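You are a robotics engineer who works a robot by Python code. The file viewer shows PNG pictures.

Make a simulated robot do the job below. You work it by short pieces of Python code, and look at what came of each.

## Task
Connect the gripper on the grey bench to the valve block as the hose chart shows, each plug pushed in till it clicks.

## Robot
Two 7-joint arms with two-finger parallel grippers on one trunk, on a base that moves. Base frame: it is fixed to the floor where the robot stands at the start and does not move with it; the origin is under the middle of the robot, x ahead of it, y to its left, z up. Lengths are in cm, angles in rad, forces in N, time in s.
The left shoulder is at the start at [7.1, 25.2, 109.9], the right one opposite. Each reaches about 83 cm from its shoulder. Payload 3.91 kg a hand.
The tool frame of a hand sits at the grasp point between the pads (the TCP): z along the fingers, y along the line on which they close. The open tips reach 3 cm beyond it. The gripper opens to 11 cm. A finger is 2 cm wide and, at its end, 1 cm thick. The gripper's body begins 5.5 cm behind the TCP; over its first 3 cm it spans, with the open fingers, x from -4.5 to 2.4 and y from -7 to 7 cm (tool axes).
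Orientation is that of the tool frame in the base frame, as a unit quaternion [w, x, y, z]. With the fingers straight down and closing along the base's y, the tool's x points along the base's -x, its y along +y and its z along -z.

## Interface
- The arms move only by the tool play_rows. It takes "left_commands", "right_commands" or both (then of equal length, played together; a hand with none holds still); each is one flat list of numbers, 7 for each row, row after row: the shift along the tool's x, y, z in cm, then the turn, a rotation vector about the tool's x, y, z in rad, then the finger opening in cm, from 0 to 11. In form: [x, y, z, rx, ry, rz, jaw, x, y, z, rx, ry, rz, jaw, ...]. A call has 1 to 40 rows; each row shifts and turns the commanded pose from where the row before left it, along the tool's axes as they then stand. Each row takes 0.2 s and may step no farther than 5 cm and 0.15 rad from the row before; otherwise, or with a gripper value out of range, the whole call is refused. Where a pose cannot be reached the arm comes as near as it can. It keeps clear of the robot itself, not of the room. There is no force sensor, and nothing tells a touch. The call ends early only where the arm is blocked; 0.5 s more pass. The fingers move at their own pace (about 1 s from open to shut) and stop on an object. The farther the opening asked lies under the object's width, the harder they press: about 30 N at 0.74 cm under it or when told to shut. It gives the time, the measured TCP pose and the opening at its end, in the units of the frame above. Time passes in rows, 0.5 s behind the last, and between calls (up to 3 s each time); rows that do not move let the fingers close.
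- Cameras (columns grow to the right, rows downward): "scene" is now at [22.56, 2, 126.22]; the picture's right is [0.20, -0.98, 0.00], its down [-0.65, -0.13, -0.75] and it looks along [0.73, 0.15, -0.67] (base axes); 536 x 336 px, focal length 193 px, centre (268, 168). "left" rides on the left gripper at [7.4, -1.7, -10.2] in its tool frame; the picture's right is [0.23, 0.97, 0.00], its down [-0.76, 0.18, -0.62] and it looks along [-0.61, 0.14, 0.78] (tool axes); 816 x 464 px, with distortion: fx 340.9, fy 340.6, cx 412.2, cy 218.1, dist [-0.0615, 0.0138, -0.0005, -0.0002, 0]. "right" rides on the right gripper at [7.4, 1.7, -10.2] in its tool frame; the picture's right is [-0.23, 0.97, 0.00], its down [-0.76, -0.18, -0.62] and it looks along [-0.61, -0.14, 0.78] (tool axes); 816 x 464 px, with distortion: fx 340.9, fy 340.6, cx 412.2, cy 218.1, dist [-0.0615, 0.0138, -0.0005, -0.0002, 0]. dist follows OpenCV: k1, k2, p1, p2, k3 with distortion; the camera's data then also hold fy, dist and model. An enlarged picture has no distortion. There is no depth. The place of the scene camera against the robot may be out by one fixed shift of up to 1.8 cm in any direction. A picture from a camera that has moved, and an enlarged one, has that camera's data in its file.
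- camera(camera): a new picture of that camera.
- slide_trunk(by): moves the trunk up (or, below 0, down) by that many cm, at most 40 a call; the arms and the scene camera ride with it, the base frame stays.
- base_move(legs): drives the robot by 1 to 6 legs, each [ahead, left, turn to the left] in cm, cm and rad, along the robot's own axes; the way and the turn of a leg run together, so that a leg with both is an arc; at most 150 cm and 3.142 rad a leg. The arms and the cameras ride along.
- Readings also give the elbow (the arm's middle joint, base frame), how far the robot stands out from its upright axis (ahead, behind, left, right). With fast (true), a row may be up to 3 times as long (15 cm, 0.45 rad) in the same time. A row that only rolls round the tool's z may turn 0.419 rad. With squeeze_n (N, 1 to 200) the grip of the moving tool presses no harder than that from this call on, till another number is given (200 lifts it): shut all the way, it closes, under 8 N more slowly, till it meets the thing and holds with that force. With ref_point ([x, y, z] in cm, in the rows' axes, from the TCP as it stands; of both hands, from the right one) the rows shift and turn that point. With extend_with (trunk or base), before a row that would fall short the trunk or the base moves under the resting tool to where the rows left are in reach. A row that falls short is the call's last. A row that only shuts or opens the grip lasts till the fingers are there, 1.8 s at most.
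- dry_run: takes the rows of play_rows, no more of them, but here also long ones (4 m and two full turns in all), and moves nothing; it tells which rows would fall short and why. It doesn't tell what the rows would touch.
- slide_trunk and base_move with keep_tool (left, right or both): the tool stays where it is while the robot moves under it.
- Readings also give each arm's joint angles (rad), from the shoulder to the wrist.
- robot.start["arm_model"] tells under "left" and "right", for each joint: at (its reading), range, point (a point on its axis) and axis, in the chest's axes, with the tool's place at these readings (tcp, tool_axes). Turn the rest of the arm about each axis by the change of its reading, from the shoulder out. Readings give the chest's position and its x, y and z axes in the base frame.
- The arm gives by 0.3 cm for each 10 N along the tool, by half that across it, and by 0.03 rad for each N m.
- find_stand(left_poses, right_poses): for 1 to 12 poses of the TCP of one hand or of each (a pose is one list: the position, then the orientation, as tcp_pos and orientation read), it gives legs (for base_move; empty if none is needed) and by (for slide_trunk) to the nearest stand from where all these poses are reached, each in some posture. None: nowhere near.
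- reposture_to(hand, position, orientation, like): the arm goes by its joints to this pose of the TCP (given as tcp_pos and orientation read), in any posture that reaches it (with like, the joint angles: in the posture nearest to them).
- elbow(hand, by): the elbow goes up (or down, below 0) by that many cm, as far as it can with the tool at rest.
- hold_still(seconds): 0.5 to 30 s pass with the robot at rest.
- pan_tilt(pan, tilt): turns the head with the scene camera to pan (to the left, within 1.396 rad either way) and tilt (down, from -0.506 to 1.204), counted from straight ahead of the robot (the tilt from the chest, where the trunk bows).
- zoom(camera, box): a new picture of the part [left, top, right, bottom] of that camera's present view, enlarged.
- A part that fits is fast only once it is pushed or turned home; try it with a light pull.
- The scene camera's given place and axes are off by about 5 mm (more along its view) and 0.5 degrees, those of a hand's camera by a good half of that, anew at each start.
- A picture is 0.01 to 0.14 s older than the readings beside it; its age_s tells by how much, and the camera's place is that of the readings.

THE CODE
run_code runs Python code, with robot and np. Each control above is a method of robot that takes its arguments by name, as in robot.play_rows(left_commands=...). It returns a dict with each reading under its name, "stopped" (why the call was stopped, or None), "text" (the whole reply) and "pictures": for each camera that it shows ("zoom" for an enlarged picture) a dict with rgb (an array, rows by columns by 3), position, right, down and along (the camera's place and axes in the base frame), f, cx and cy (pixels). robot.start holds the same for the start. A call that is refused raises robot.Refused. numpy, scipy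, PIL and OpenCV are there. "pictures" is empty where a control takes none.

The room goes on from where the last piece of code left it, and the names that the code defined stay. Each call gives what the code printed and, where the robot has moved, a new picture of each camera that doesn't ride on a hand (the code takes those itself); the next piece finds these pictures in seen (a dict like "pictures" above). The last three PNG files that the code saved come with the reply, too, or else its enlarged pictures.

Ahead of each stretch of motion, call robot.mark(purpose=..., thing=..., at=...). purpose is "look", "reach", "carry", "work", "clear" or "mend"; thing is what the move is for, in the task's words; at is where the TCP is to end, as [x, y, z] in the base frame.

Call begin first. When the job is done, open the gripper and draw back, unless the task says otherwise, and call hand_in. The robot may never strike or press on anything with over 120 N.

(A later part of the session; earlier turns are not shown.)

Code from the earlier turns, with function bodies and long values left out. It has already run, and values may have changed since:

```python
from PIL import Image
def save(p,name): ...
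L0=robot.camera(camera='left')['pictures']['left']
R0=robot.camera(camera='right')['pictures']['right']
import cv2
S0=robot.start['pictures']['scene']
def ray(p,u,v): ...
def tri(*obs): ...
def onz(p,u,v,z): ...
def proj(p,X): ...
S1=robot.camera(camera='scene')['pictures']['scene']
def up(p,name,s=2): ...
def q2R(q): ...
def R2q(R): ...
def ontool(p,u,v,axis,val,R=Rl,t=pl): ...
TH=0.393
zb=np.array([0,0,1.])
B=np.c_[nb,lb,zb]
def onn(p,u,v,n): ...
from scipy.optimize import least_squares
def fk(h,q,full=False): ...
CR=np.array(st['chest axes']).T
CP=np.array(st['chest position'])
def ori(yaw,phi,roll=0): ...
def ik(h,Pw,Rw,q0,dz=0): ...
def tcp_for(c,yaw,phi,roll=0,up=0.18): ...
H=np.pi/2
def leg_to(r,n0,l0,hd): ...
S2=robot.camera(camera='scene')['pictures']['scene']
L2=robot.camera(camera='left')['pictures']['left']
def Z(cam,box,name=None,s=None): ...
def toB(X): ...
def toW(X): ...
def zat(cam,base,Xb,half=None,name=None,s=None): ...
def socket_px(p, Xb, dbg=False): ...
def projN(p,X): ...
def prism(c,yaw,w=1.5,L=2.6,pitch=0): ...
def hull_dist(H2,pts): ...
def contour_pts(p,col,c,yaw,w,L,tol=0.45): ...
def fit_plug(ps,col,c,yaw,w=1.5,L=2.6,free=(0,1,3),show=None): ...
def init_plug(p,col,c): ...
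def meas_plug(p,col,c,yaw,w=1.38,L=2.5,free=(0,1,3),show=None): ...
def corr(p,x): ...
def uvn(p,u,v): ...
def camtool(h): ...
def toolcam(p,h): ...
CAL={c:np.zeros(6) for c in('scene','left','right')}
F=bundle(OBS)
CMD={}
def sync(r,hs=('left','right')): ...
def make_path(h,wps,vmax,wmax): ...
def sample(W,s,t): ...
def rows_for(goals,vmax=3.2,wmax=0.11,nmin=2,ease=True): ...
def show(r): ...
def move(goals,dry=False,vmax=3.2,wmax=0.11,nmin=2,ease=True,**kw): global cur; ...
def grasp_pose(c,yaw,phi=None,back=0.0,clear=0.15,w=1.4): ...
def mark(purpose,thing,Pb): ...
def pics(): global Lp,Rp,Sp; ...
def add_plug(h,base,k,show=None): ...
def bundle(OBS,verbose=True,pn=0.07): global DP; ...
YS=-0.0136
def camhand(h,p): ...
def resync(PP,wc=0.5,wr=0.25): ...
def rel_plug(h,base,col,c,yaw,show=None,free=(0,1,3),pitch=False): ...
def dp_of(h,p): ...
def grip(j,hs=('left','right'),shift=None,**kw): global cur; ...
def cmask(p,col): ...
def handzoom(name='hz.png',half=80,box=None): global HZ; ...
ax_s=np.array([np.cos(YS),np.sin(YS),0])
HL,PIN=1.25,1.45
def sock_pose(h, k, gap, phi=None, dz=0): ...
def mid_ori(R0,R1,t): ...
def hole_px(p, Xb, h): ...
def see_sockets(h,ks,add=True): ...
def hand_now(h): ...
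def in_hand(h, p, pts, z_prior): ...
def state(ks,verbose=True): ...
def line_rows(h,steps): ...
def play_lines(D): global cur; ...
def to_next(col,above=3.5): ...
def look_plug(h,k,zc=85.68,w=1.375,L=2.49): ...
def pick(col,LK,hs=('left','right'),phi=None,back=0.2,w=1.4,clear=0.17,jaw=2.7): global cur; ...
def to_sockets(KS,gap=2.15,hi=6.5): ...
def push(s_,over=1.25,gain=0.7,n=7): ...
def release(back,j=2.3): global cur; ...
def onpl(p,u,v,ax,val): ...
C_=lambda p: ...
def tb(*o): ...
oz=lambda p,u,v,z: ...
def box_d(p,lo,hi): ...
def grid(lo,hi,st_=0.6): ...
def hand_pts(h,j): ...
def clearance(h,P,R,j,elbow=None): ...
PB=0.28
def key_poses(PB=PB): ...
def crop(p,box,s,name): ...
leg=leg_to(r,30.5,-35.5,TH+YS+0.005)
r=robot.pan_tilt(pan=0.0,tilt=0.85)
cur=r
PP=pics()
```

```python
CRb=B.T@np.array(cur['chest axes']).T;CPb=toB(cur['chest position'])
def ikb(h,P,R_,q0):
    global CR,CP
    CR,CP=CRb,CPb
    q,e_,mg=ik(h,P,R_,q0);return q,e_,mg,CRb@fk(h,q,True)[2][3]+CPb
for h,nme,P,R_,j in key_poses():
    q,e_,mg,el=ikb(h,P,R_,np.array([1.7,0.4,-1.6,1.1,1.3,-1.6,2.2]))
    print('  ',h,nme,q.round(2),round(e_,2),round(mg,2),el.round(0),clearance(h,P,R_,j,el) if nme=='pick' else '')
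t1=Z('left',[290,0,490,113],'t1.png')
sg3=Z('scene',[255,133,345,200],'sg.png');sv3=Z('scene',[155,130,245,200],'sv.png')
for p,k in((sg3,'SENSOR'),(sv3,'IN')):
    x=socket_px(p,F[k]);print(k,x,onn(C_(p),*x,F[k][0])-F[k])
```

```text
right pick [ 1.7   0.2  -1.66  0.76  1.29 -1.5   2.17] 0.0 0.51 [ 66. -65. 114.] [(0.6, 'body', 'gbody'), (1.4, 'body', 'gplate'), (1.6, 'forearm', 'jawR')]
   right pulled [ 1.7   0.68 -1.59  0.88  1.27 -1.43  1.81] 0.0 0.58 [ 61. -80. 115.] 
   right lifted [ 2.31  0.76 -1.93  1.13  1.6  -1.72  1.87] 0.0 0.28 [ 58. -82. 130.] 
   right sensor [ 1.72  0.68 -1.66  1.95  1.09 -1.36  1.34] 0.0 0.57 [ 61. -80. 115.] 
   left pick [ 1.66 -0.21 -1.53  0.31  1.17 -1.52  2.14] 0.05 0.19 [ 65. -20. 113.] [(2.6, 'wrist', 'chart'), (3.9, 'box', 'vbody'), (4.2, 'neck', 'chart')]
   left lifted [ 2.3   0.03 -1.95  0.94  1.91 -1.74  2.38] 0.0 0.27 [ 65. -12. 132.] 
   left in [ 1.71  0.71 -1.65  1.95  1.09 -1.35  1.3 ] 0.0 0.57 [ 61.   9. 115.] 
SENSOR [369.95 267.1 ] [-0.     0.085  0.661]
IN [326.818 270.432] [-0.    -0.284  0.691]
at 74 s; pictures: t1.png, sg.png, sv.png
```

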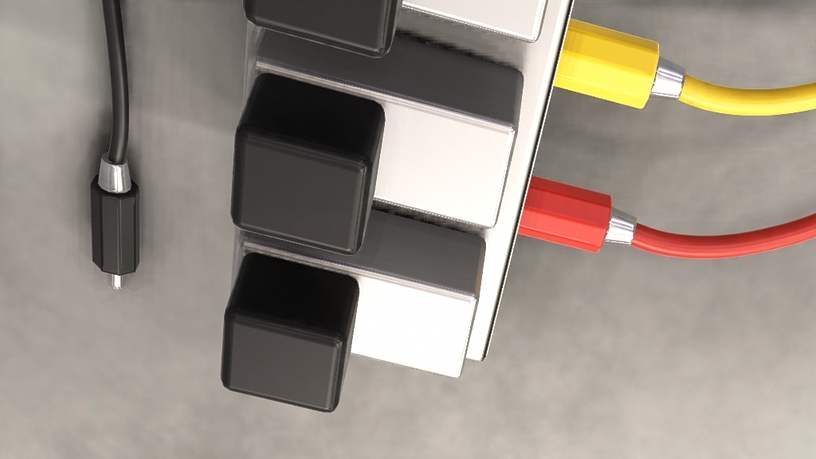

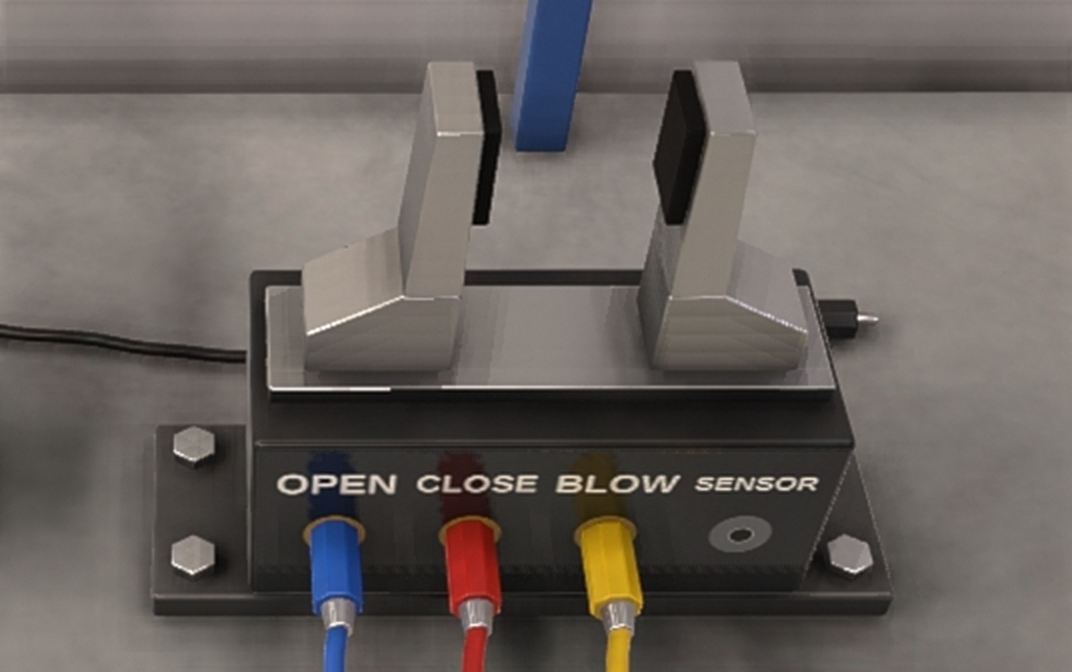

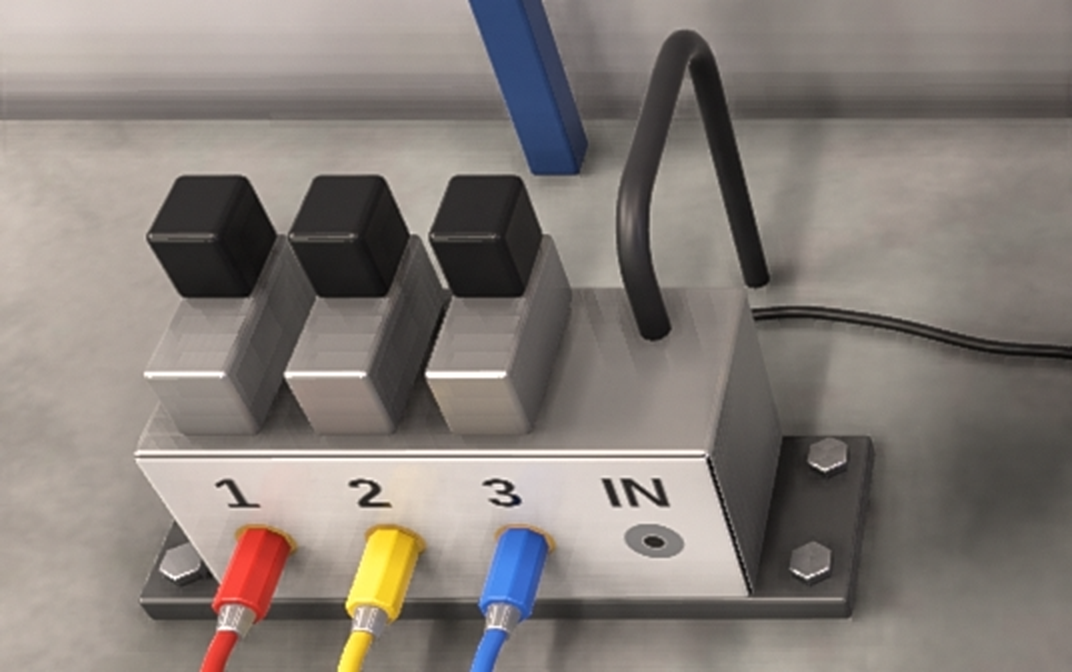

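```python
Lc=corr(t1,CAL['left'])
print('red',fit_plug([Lc],'red',F['1']-ax_s*1.25,YS,1.38,2.5,(0,1))[0],F['1']-ax_s*1.25)
print('yel',fit_plug([Lc],'yel',F['2']-ax_s*1.25,YS,1.38,2.5,(0,1))[0],F['2']-ax_s*1.25)
for nme,(u,v),k in[('red rear',(606,224),'1'),('yel rear',(652,75),'2')]: print(nme,toB(onz(Lc,u,v,90.0)),F[k]-ax_s*2.5)
print('black L',toB(onz(Lc,115,227,85.7)))
print('black R',[toB(onz(C_(sg3),u/2,v/2,85.7)) for u,v in[(856,318),(878,318)]])
print('gripper rear R',toB(onz(C_(sg3),806/2,271/2,94.3)),'front R',toB(onz(C_(sg3),853/2,441/2,94.3)),'base rear',toB(onz(C_(sg3),158/2,426/2,86.4)),'base front',toB(onz(C_(sg3),153/2,597/2,86.4)))
K=key_poses()
for h,i in(('right',0),('left',4)):
    _,_,P,R_,j=K[i]
    move({h:[(P+[-2,0,22],R_,j),(P+[0,0,10],R_,j),(P,R_,j)]},dry=True)
    move({h:[(P+[-2,0,22],R_,j),(P+[0,0,10],R_,j),(P+[1.5,0,0],R_,j)]},dry=True)
```

```text
red [79.146 -7.354 89.492 -0.014  1.38   2.5  ] [79.284 -7.442 89.492]
yel [ 79.125 -11.35   89.492  -0.014   1.38    2.5  ] [ 79.233 -11.438  89.492]
red rear [78.153 -7.641 90.   ] [78.034 -7.425 89.492]
yel rear [ 78.081 -11.596  90.   ] [ 77.984 -11.421  89.492]
black L [92.652 -1.513 85.7  ]
black R [array([ 92.396, -58.7  ,  85.7  ]), array([ 92.384, -59.472,  85.7  ])]
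gripper rear R [ 86.554 -53.737  94.3  ] front R [ 80.083 -53.648  94.3  ] base rear [ 87.32 -34.24  86.4 ] base front [ 80.558 -34.129  86.4  ]
14 rows: every row is in reach
14 rows: every row is in reach
15 rows: every row is in reach
15 rows: left hand would fall short: row 14 (row 14: the arm is stretched; short by 2.2 cm and 0.0 rad; the last pose is in reach with the trunk moved by -5.0 cm; with extend_with the robot looks for a place from which the rows are in reach)
at 74 s; pictures: scene
```

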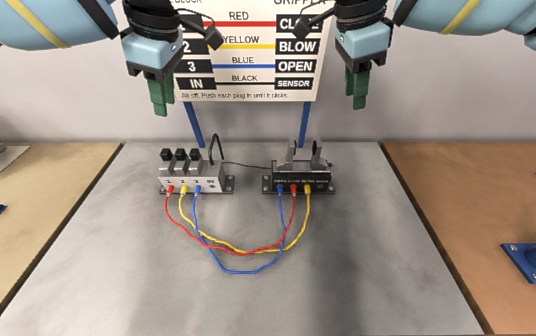

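```python
r=robot.base_move(legs=[[4.0,0,0]]);cur=r;print(r['stopped'],r['time_s'],toB([*r['robot x, y, heading'][:2],0]),r['robot x, y, heading'])
sync(cur);PP=pics();resync(PP,0.5,0)
CRb=B.T@np.array(cur['chest axes']).T;CPb=toB(cur['chest position'])
P,R_=grasp_pose((93.0,-57.45,85.7),-H,PB,back=0.2)
goals={'right':[(P+[-1.5,-1.5,20],R_,4.2),(P+[0,-2.0,11],R_,4.2)]}
tr=move(goals,dry=True)
q=np.array(cur['right_joint angles'])
for Pi,Ri,Ji in list(zip(*tr['right']))[::2]+[(P+[0,-1,5],R_,4.2),(P,R_,4.2)]:
    q,e_,mg,el=ikb('right',Pi,Ri,q);print(Pi.round(1),q.round(2),clearance('right',Pi,Ri,Ji,el))
```

```text
None 75.0 [ 33.755 -35.796   0.   ] [44.89, -20.14, 0.387]
left cam-cmd [-0.01  0.04 -0.06] [-0.002 -0.001  0.002] read-cmd [0. 0. 0.] [0. 0. 0.]
right cam-cmd [ 0.03 -0.08  0.11] [ 0.002 -0.002 -0.002] read-cmd [0. 0. 0.] [0. 0. 0.]
10 rows: every row is in reach
[ 85.4 -52.4 119. ] [ 2.5   0.36 -1.98  1.43  1.98 -1.72  2.5 ] [(9.6, 'body', 'chart'), (9.8, 'wrist', 'chart'), (11.3, 'neck', 'chart')]
[ 87.2 -54.2 116.9] [ 2.44  0.39 -1.98  1.4   1.92 -1.71  2.46] [(7.8, 'body', 'chart'), (7.9, 'wrist', 'chart'), (9.5, 'neck', 'chart')]
[ 89.9 -56.8 112.5] [ 2.33  0.42 -1.97  1.34  1.81 -1.67  2.39] [(5.2, 'body', 'chart'), (5.2, 'wrist', 'chart'), (6.8, 'neck', 'chart')]
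[ 91.6 -58.  107.8] [ 2.21  0.43 -1.94  1.29  1.71 -1.63  2.36] [(3.6, 'wrist', 'chart'), (3.8, 'body', 'chart'), (5.3, 'neck', 'chart')]
[ 92.7 -58.4 102.5] [ 2.08  0.43 -1.89  1.25  1.61 -1.59  2.36] [(2.6, 'wrist', 'chart'), (3.0, 'body', 'chart'), (4.3, 'cam', 'chart')]
[ 93.  -58.4  99.3] [ 2.    0.42 -1.86  1.23  1.55 -1.57  2.36] [(2.4, 'wrist', 'chart'), (2.9, 'body', 'chart'), (4.0, 'cam', 'chart')]
[ 93.  -57.4  93.3] [ 1.85  0.39 -1.8   1.18  1.43 -1.53  2.37] [(2.2, 'wrist', 'chart'), (2.2, 'body', 'jawbase'), (3.1, 'body', 'chart')]
[ 93.  -56.4  88.3] [ 1.72  0.35 -1.72  1.1   1.32 -1.51  2.37] [(0.5, 'body', 'gbody'), (1.3, 'body', 'gplate'), (2.0, 'body', 'jawbase')]
at 75 s; pictures: scene, LR.png
```

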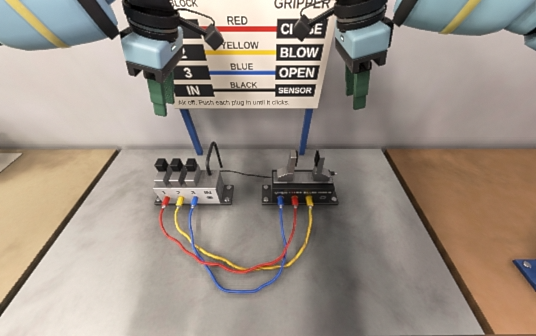

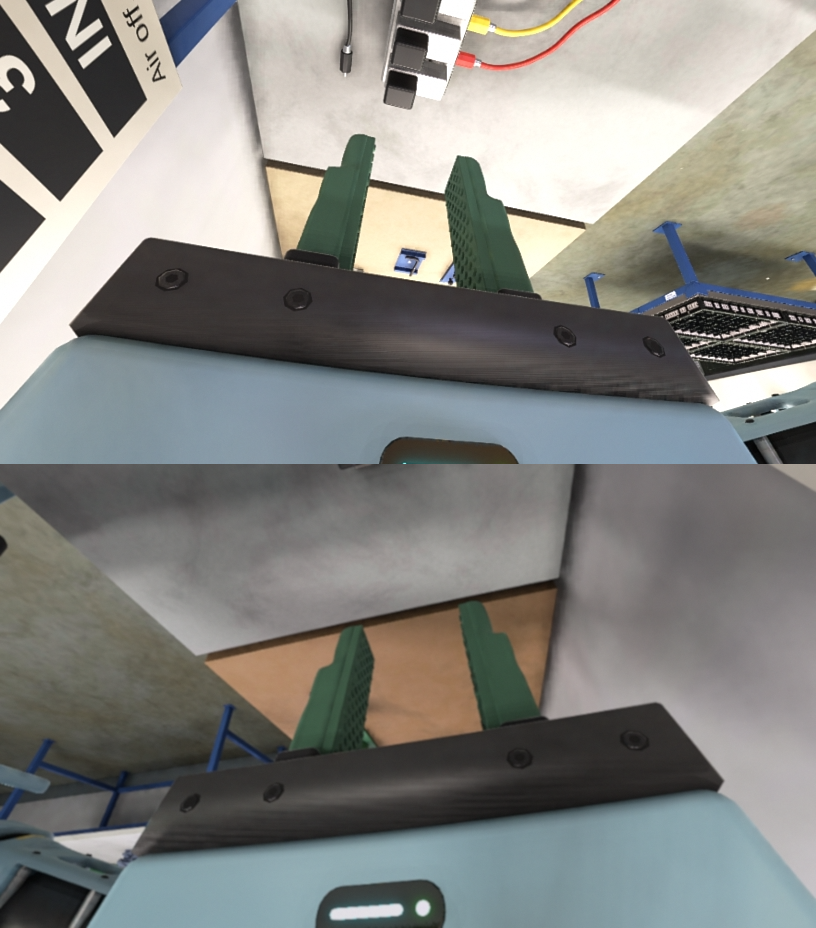

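```python
Lc=corr(Lp,CAL['left'])
print('chart corner',toB(tri((Lc,181,88),(C_(S2),204.5,124),(C_(S1),212,147))[0]))
goals={'right':[(P+[-2,-1.5,20],R_,4.2),(P+[-0.3,-1.6,11],R_,4.2),(P+[-0.3,-1.0,5.5],R_,4.2)]}
mark('reach','black sensor lead, right plug',P)
move(goals,vmax=2.6)
PP=pics()
s1=Z('scene',[255,60,435,230],'s1.png')
```

```text
chart corner [101.549  -8.573 104.99 ]
t 77.9 stopped None
  left tcp [ 85.  -16.4 118. ] err [ 0.15 -0.01 -0.04] rot err [-0.     0.002 -0.001] jaw 3.36 q [ 2.18  0.51 -1.51  1.52  1.66 -2.01  2.56]
  right tcp [ 92.8  -57.6   93.75] err [ 0.1  -0.18 -0.05] rot err [-0.003  0.001 -0.005] jaw 4.19 q [ 1.91  0.39 -1.86  1.2   1.48 -1.51  2.39]
at 78 s; pictures: scene, LR.png, s1.png
```

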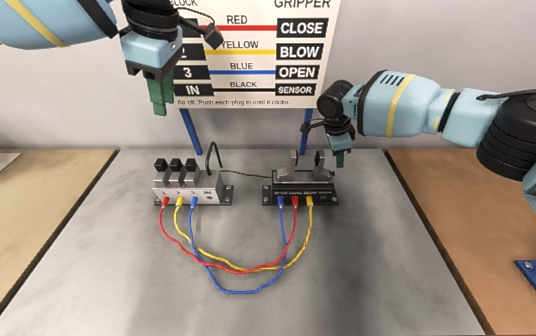

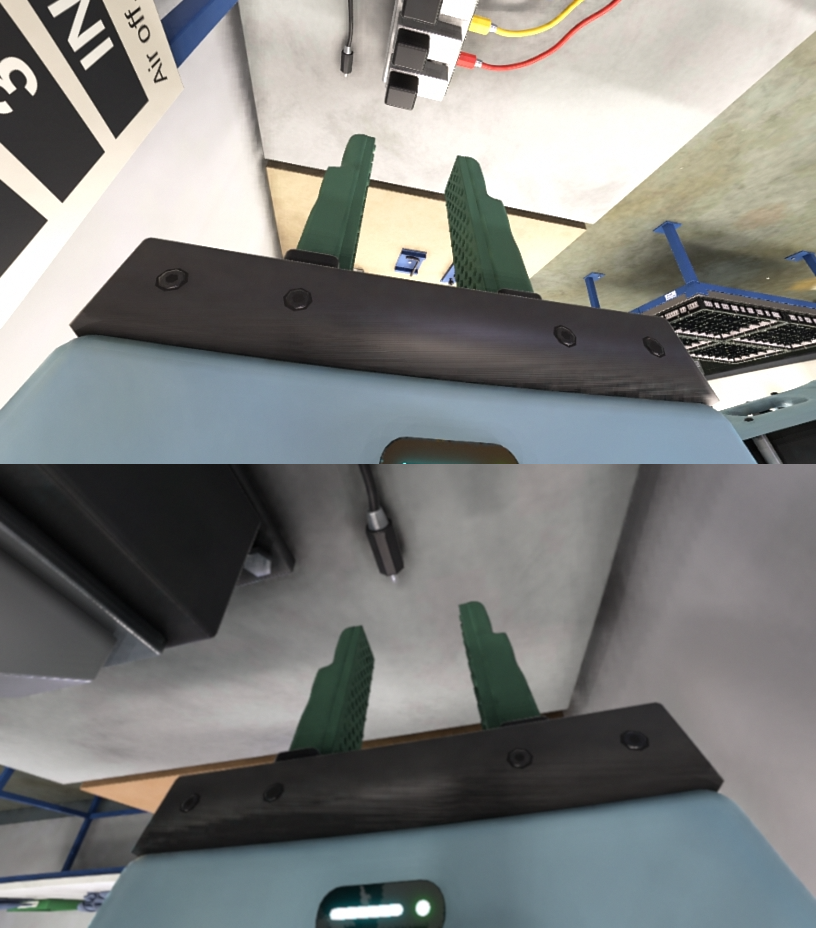

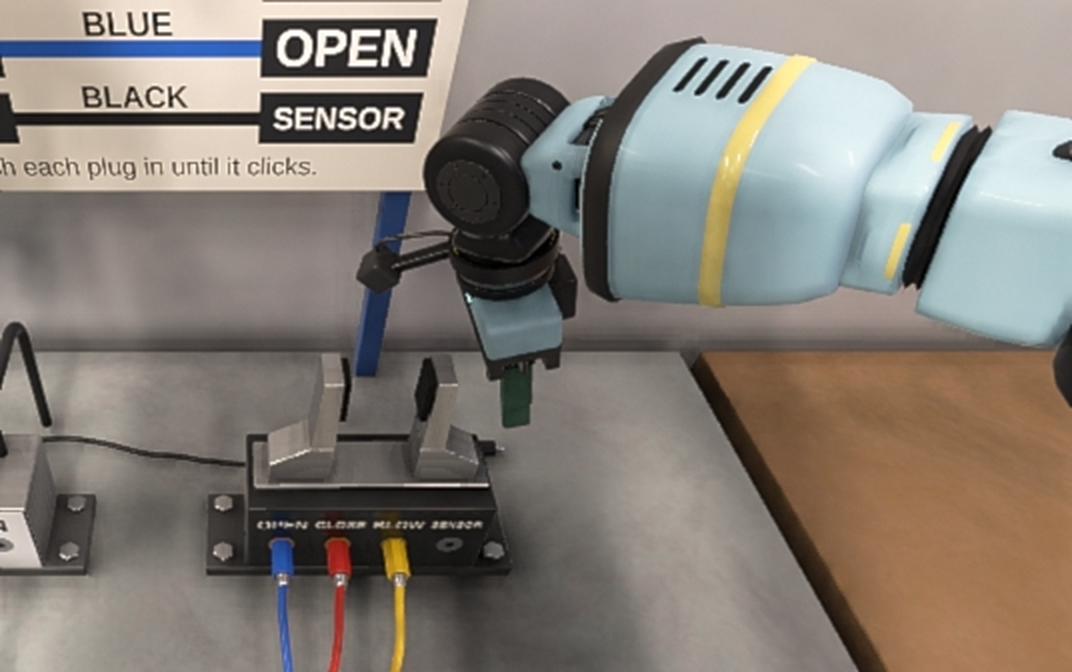

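```python
def cmask(p,col):
    im=cv2.GaussianBlur(np.asarray(p['rgb']).astype(np.uint8),(0,0),0.8)
    hsv=cv2.cvtColor(im,cv2.COLOR_RGB2HSV).astype(int);h,s,v=hsv[...,0],hsv[...,1],hsv[...,2]
    if col=='red': m=((h<8)|(h>170))&(s>120)&(v>60)
    if col=='blue': m=(h>98)&(h<120)&(s>105)&(v>60)
    if col=='yel': m=(h>20)&(h<34)&(((s>105)&(v>120))|((s>45)&(v>245)))
    if col=='blk': m=v<BT
    return m.astype(np.uint8)
Rc_=corr(Rp,CAL['right'])
print('rear top corner',[toB(onz(Rc_,216,173,z)) for z in(93.5,94,94.5)],'base corner',toB(onz(Rc_,293,107,86.4)))
pb=corr(Z('right',[305,15,465,125],'pb.png'),CAL['right'])
print(toB(onz(Rc_,385,87,85.7)),'elbow',toB(cur['right_elbow']),'hand',camhand('right',Rp)[0])
el=toB(cur['right_elbow'])
for dzz in (0,): print(clearance('right',P,R_,4.2,el-[0,0,3]))
```

```text
rear top corner [array([ 86.871, -53.953,  93.5  ]), array([ 87.346, -53.548,  94.   ]), array([ 87.822, -53.143,  94.5  ])] base corner [ 87.086 -56.66   86.4  ]
[ 91.893 -57.272  85.7  ] elbow [ 69.824 -71.1   119.81 ] hand [ 92.879 -57.591  93.741]
[(0.5, 'body', 'gbody'), (1.3, 'body', 'gplate'), (2.0, 'body', 'jawbase')]
at 78 s; pictures: pb.png
```

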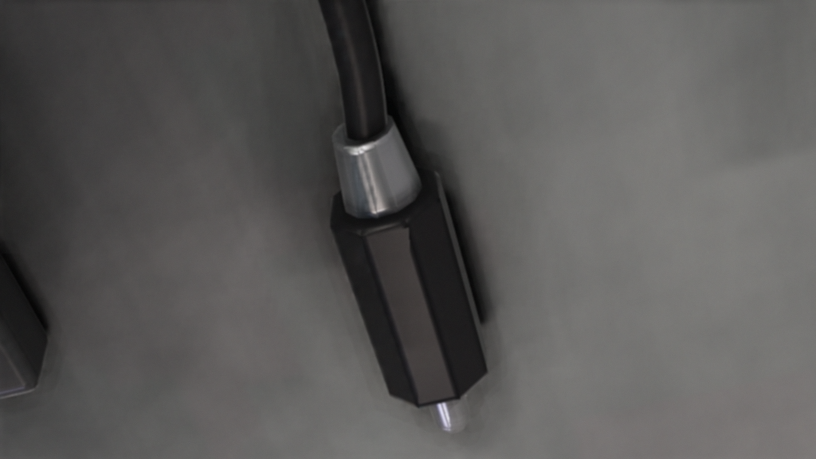

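```python
def corner_fit(p,pts,x0,free=(0,1,2,3,4),zt=84.99):
    # pts: (end, side, up) in units of L/2 and w/2, pixel
    x=np.array(x0,float);free=list(free)
    def f(y):
        xx=x.copy();xx[free]=y;n,l,yaw,w,L=xx;a_=np.array([np.cos(yaw),np.sin(yaw),0]);s=np.array([-np.sin(yaw),np.cos(yaw),0])
        X=np.array([np.array([n,l,zt+w/2])+a_*e*L/2+s*si*w/2+zb*u*w/2 for (e,si,u),_ in pts])
        return (projN(p,X@B.T)-np.array([q for _,q in pts])).ravel()
    s=least_squares(f,x[free]);x[free]=s.x;return x,s.fun.round(1)
k_=0.4142
x,res=corner_fit(pb,[((1,-k_,1),(419,407)),((1,k_,1),(459,398)),((1,-1,k_),(390,395)),((1,1,k_),(487,373)),((-1,-k_,1),(363,234)),((-1,k_,1),(409,225)),((-1,-1,k_),(331,228)),((-1,-1,-k_),(332,196)),((-1,1,-k_),(439,173))],[91.9,-57.3,-H,1.2,2.5]);print(x,res)
print('pin',toB(onz(pb,453,426,85.6)),toB(onz(pb,440,420,85.6)),toB(onz(pb,465,416,85.6)))
```

```text
[ 91.984 -57.106  -1.59    1.366   2.51 ] [-0.5 -0.   0.7  0.  -0.5 -0.3  0.6  0.2 -0.3  1.1 -0.3 -0.8  0.1 -3.7
 -0.   3.1  0.3  0.4]
pin [ 91.91 -59.34  85.6 ] [ 91.76  -59.191  85.6  ] [ 92.118 -59.221  85.6  ]
at 78 s; pictures: none, as the robot has not moved
```

```python
h='right';Pc=camhand(h,Rp)[0]*0.6+0.4*toB(cur['right_tcp_pos'])
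Pg,Rg=grasp_pose((92.8,-57.1,85.69),-1.60,PB,back=0.2,clear=0.17)
print(Pg,clearance(h,Pg,Rg,4.2,el-[0,0,3]))
move({h:[(CMD[h][0]+Pg-Pc,Rg,4.0)]},vmax=1.4)
PP=pics();print(camhand(h,Rp)[0])
pb2=corr(Z('right',[305,105,505,225],'pb.png'),CAL['right'])
```

```text
[ 92.83  -56.071  88.311] [(0.4, 'body', 'gbody'), (1.2, 'body', 'gplate'), (1.9, 'body', 'jawbase')]
t 79.6 stopped None
  left tcp [ 84.99 -16.41 118.  ] err [ 0.14 -0.02 -0.04] rot err [-0.     0.002 -0.001] jaw 3.36 q [ 2.18  0.51 -1.52  1.52  1.66 -2.01  2.56]
  right tcp [ 92.69 -55.94  88.25] err [ 0.01 -0.04 -0.12] rot err [-0.003  0.004 -0.001] jaw 4.07 q [ 1.8   0.32 -1.89  1.09  1.46 -1.44  2.42]
[ 92.868 -55.888  88.193]
at 80 s; pictures: scene, LR.png, pb.png
```

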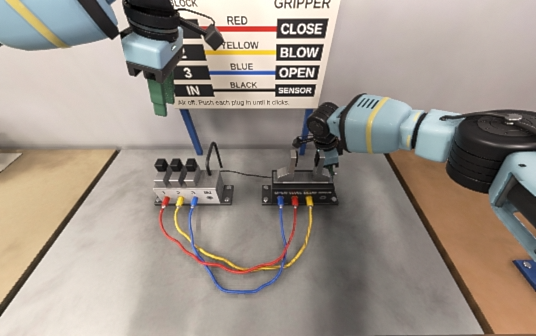

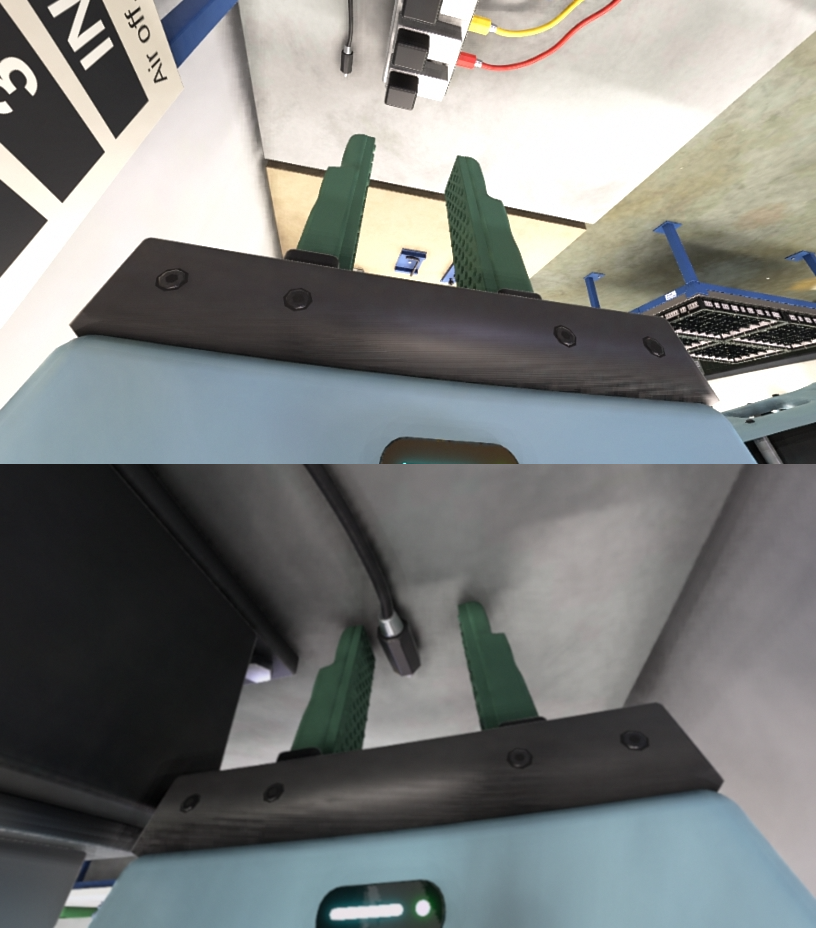

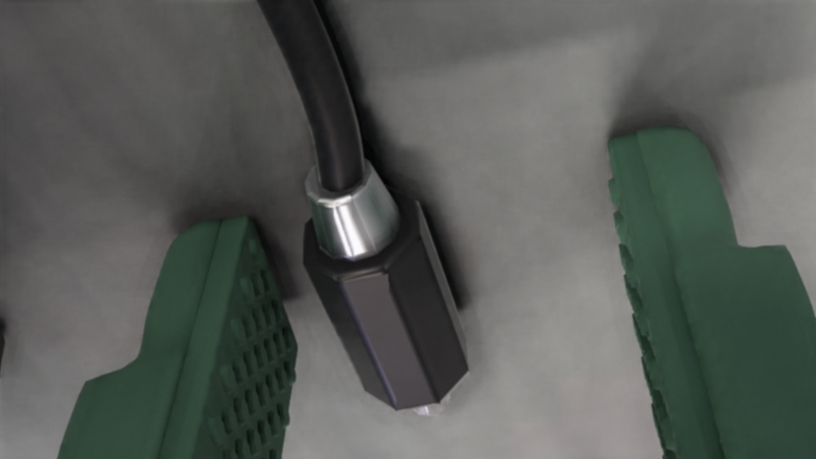

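```python
x,res=corner_fit(pb2,[((1,-k_,1),(396,410)),((1,k_,1),(440,402)),((1,-1,k_),(365,390)),((1,1,k_),(469,370)),((-1,-k_,1),(337,280)),((-1,k_,1),(388,271)),((-1,-1,k_),(303,260))],[91.9,-57.3,-H,1.37,2.5]);print(x,res)
grip(0,hs=('right',))
PP=pics();print(camhand('right',Rp)[0])
hb=Z('right',[332,150,492,240.5],'pb.png')
```

```text
[ 92.057 -57.038  -1.585   1.379   2.505] [ 0.  -0.1  0.1 -0.5 -0.6  0.6  0.1  0.2  0.8  0.2 -0.4 -1.3 -0.1  0.9]
t 80.4 stopped None
  left tcp [ 84.99 -16.4  117.99] err [ 0.14 -0.01 -0.05] rot err [-0.     0.002 -0.001] jaw 3.36 q [ 2.18  0.51 -1.52  1.52  1.66 -2.01  2.56]
  right tcp [ 92.68 -55.94  88.25] err [-0.   -0.04 -0.12] rot err [-0.003  0.004 -0.001] jaw 1.27 q [ 1.8   0.32 -1.89  1.09  1.46 -1.44  2.42]
[ 92.864 -55.885  88.192]
at 80 s; pictures: scene, LR.png, pb.png
```

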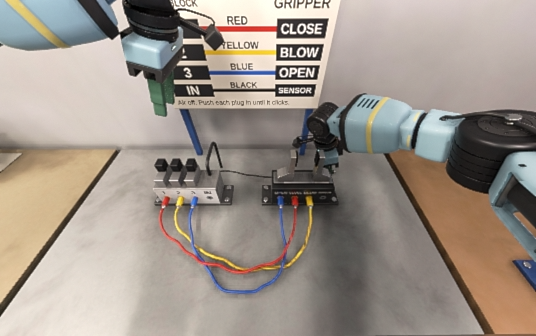

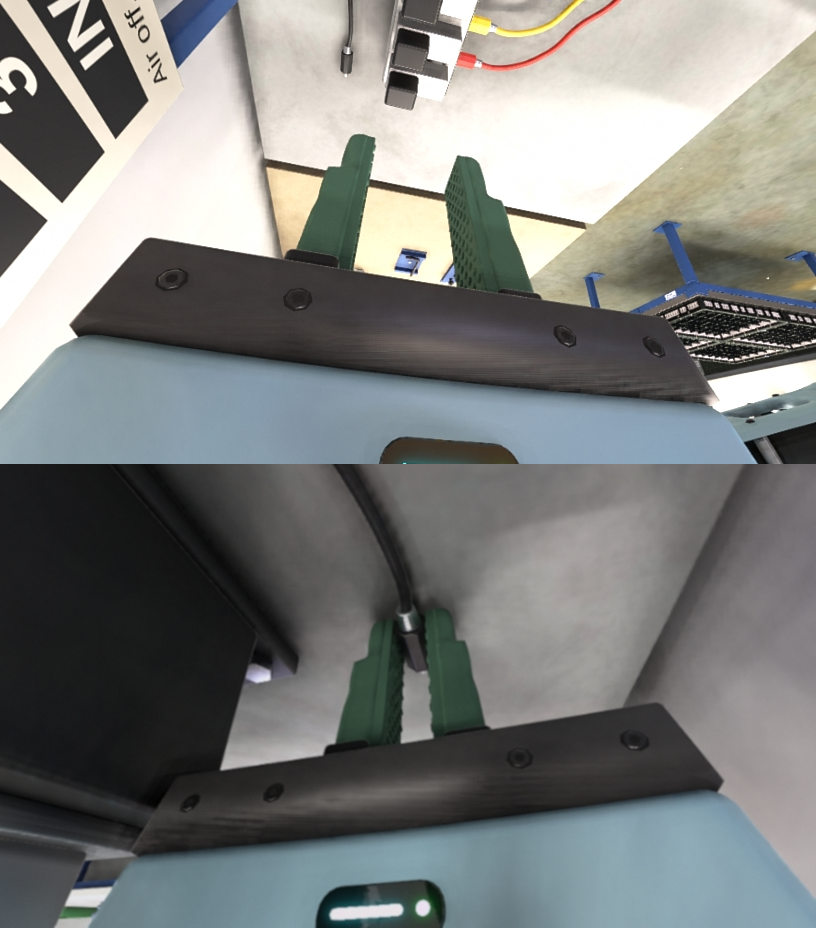

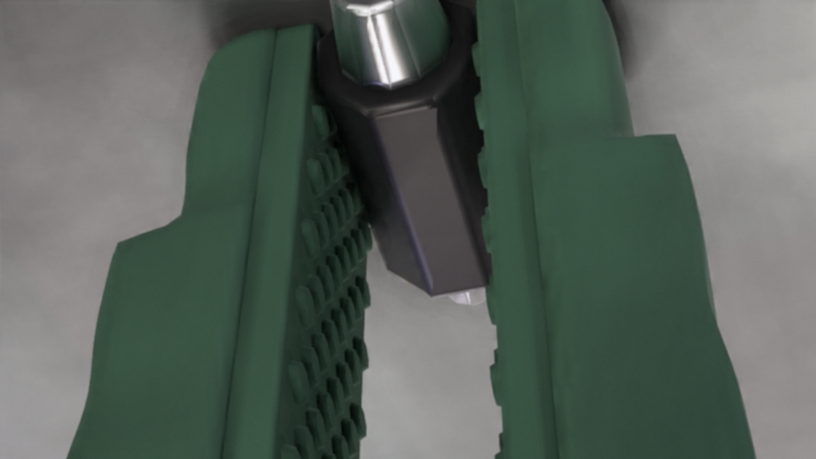

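```python
ATb=np.array([-np.cos(PB),0,np.sin(PB)]);UTb=np.array([-np.sin(PB),0,-np.cos(PB)])
def in_hand2(h,p,pts,drop):
    q=corr(toolcam(p,h),CAL[h]);out=[]
    for (e,s_,t_),(px,py) in pts:
        o,d=ray(q,px,py);X=o+d*((-drop+t_)-o@UTb)/(d@UTb);out.append(X-ATb*HL*e-UTb*t_-np.array([0,s_,0]))
    return np.array(out)
cb=in_hand2('right',hb,[((1,-0.285,0.69),(431,296)),((1,-0.69,0.285),(388,268)),((-1,-0.285,0.69),(370,119)),((-1,0.285,0.69),(435,107))],88.21-85.69);print(cb)
P0,R0_,_=CMD['right']
goals={'right':[(P0+[0.1,-3,0.8],R0_,0),(P0+[-0.3,-12,2.3],R0_,0),(P0+[-1.0,-26.5,2.6],R0_,0)]}
rows,_=rows_for(goals,vmax=2.2);dr=robot.dry_run(**rows);print(dr['text'])
if 'every row is in reach' in dr['text']:
    mark('carry','black sensor lead, out from under the bail',goals['right'][-1][0])
    move(goals,vmax=2.2)
    PP=pics()
    s2=Z('scene',[185,135,295,210],'s1.png')
```

```text
[[-0.356 -0.011  2.725]
 [-0.331  0.01   2.717]
 [-0.381  0.004  2.732]
 [-0.393 -0.023  2.735]]
every row is in reach
t 83.9 stopped None
  left tcp [ 85.   -16.39 117.98] err [ 0.15 -0.   -0.06] rot err [-0.     0.002 -0.001] jaw 3.36 q [ 2.18  0.51 -1.51  1.52  1.66 -2.01  2.56]
  right tcp [ 91.73 -82.44  90.84] err [ 0.05 -0.04 -0.13] rot err [-0.002  0.003  0.001] jaw 1.27 q [ 1.87  0.79 -1.91  1.1   1.44 -1.34  1.96]
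at 84 s; pictures: scene, LR.png, s1.png
```

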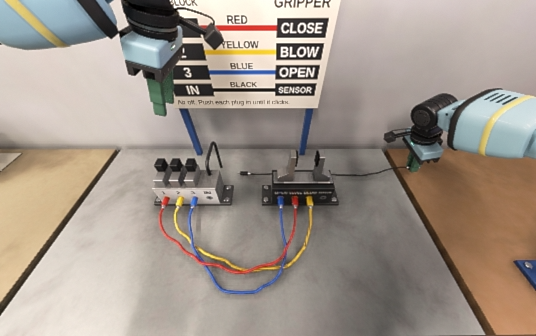

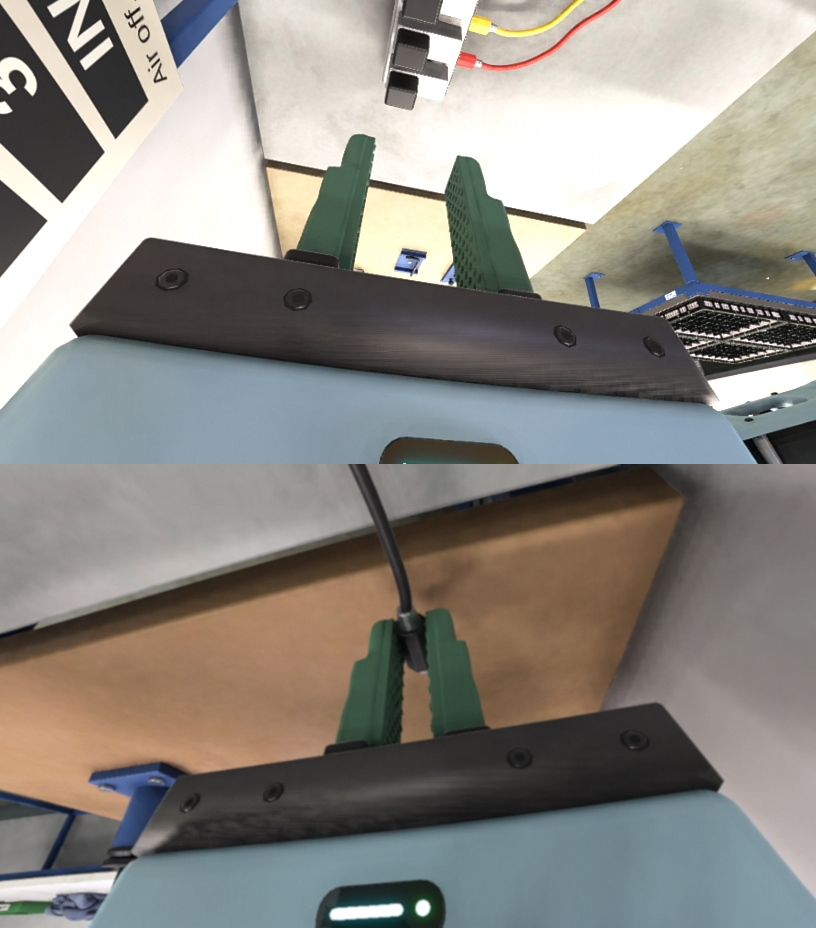

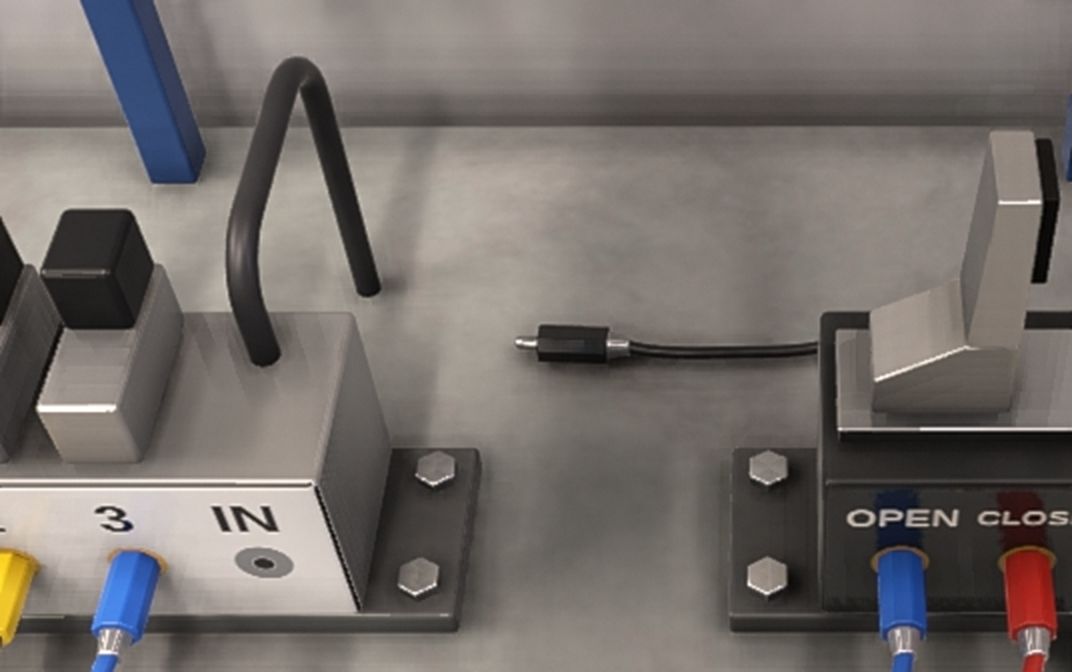

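```python
oz=lambda p,u,v,z:toB(onz(C_(p),u/2,v/2,z))
inn=oz(s2,263,563,89.49);off=F['IN']-inn;print('IN check',inn,off)
tipL,rearL=oz(s2,514,342,85.7)+off,oz(s2,630,348,85.7)+off
cL=oz(s2,573,344,85.7)+off;yawL=np.arctan2(*(tipL-rearL)[[1,0]]);print(cL,yawL)
h='left';P,R_=grasp_pose(cL,yawL,PB,back=0.2)
goals={h:[(P+[-3,0.5,17],R_,3.4),(P+[0,0,9.5],R_,3.4),(P+[0,0,4.5],R_,3.4)]}
tr=move(goals,dry=True,vmax=2.8)
q=np.array(cur['left_joint angles'])
for Pi,Ri,Ji in list(zip(*tr[h]))[::2]+[(P+[0,0,4.5],R_,3.4),(P,R_,3.4)]:
    q,e_,mg,el=ikb(h,Pi,Ri,q);print(Pi.round(1),q.round(2),clearance(h,Pi,Ri,Ji,el))
```

```text
IN check [ 80.86  -19.477  89.49 ] [-0.478  0.025  0.003]
[ 92.366 -28.043  85.703] 1.4889838041255672
14 rows: every row is in reach
[ 84.8 -16.4 118. ] [ 2.49  0.46 -1.98  1.53  1.93 -1.72  2.5 ] [(10.2, 'body', 'chart'), (10.4, 'wrist', 'chart'), (12.0, 'neck', 'chart')]
[ 85.3 -19.3 116.4] [ 2.46  0.39 -1.98  1.49  1.93 -1.69  2.52] [(9.7, 'body', 'chart'), (10.0, 'wrist', 'chart'), (11.5, 'neck', 'chart')]
[ 86.5 -23.9 113.1] [ 2.38  0.26 -1.97  1.41  1.91 -1.64  2.55] [(8.6, 'body', 'chart'), (8.9, 'wrist', 'chart'), (10.4, 'neck', 'chart')]
[ 87.8 -27.1 109.3] [ 2.28  0.17 -1.95  1.31  1.86 -1.62  2.55] [(7.2, 'body', 'chart'), (7.7, 'wrist', 'chart'), (8.6, 'fing', 'loop')]
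[ 89.3 -28.6 105.3] [ 2.16  0.12 -1.93  1.22  1.77 -1.6   2.52] [(5.7, 'body', 'chart'), (6.2, 'wrist', 'chart'), (6.8, 'fing', 'loop')]
[ 91.6 -29.  100.7] [ 2.03  0.07 -1.88  1.07  1.65 -1.59  2.46] [(3.4, 'body', 'chart'), (3.9, 'wrist', 'chart'), (5.4, 'neck', 'chart')]
[ 92.3 -29.1  95.7] [ 1.89  0.05 -1.82  0.99  1.53 -1.58  2.44] [(2.8, 'body', 'chart'), (3.2, 'wrist', 'chart'), (4.7, 'neck', 'chart')]
[ 92.3 -29.1  92.8] [ 1.82  0.04 -1.78  0.96  1.45 -1.56  2.43] [(3.1, 'body', 'chart'), (3.2, 'wrist', 'chart'), (4.7, 'neck', 'chart')]
[ 92.3 -29.1  92.8] [ 1.82  0.04 -1.78  0.96  1.45 -1.56  2.43] [(3.1, 'body', 'chart'), (3.2, 'wrist', 'chart'), (4.7, 'neck', 'chart')]
[ 92.3 -29.1  88.3] [ 1.7   0.02 -1.71  0.88  1.32 -1.54  2.4 ] [(3.2, 'wrist', 'chart'), (4.0, 'body', 'gbody'), (4.2, 'cam', 'gbody')]
at 84 s; pictures: scene
```

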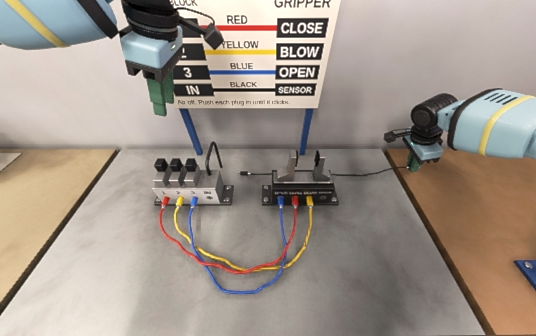

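```python
mark('reach','black sensor lead, left plug',P)
move(goals,vmax=2.8)
PP=pics()
pb=corr(zat('left',Lp,cL,half=80,name='pb.png'),CAL['left'])
```

```text
t 87.0 stopped None
  left tcp [ 92.2  -29.09  92.58] err [-0.08 -0.02 -0.22] rot err [0.004 0.005 0.004] jaw 3.36 q [ 1.88  0.02 -1.9   0.95  1.56 -1.51  2.43]
  right tcp [ 91.73 -82.42  90.87] err [ 0.04 -0.02 -0.1 ] rot err [-0.002  0.003  0.001] jaw 1.27 q [ 1.87  0.79 -1.91  1.1   1.44 -1.34  1.96]
at 87 s; pictures: scene, LR.png, pb.png
```

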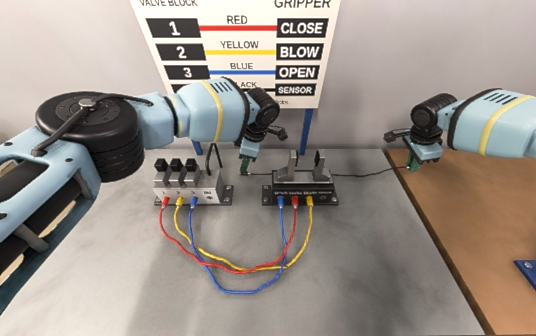

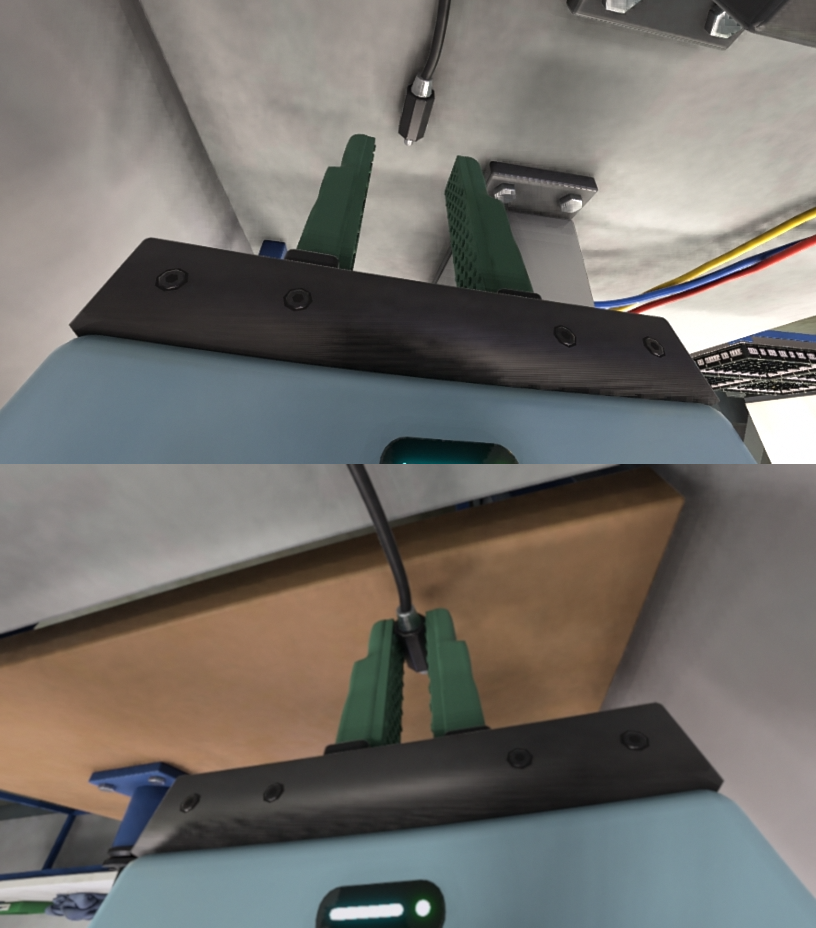

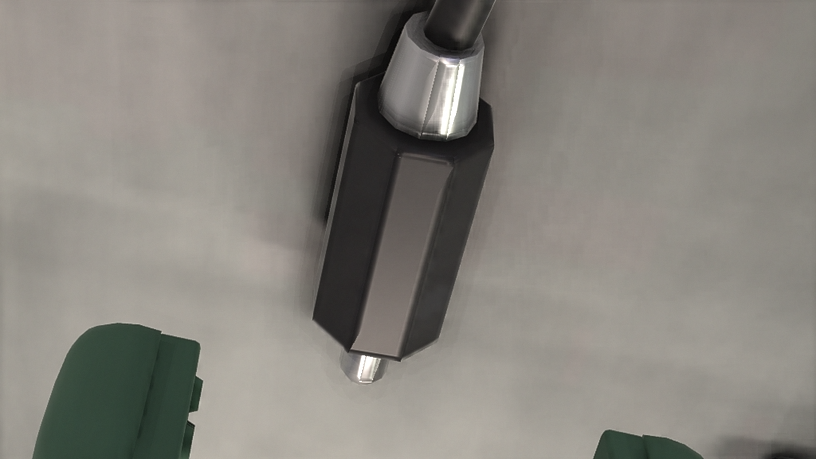

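```python
pts=[((1,-k_,1),(348,353)),((1,k_,1),(400,361)),((1,-1,k_),(313,319)),((1,1,k_),(439,339)),((-1,1,k_),(494,144)),((-1,1,-k_),(491,106)),((-1,-1,-k_),(356,83))]
x,res=corner_fit(pb,pts,[92.4,-28,yawL,1.38,2.5]);print(x,res)
x2,res=corner_fit(pb,pts,[92.4,-28,yawL,1.378,2.505],free=(0,1,2));print(x2,res)
Pc=camhand('left',Lp)[0]*0.7+0.3*toB(cur['left_tcp_pos']);print(camhand('left',Lp)[0],Pc)
c=np.array([x2[0],x2[1],85.69])
pick('blk',{'left':(np.r_[c,x2[2]],np.r_[c,x2[2]],Pc)},hs=('left',),phi=PB,clear=0.19)
PP=pics();print(camhand('left',Lp)[0]);HZk=handzoom()
```

```text
[ 92.464 -28.139   1.538   1.388   2.551] [-0.  -1.8  0.6 -0.6  0.8  0.2  0.   2.5 -2.3 -0.7  2.   2.1 -0.9 -1.6]
[ 92.463 -28.136   1.538   1.378   2.505] [ 0.7 -3.9  0.9 -2.7  1.7 -1.6  0.1  0.6 -3.2  1.1  1.   4.1 -0.6  0.7]
[ 92.41  -29.286  92.65 ] [ 92.347 -29.226  92.629]
t 88.9 stopped None
  left tcp [ 92.21 -29.1   88.47] err [-0.15 -0.1  -0.04] rot err [-0.     0.001 -0.001] jaw 1.28 q [ 1.79 -0.01 -1.91  0.87  1.52 -1.46  2.46]
  right tcp [ 91.72 -82.43  90.83] err [ 0.04 -0.03 -0.14] rot err [-0.002  0.003  0.001] jaw 1.27 q [ 1.87  0.79 -1.91  1.1   1.44 -1.34  1.96]
[ 92.16  -29.234  88.476]
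at 89 s; pictures: scene, LR.png, hz.png
```

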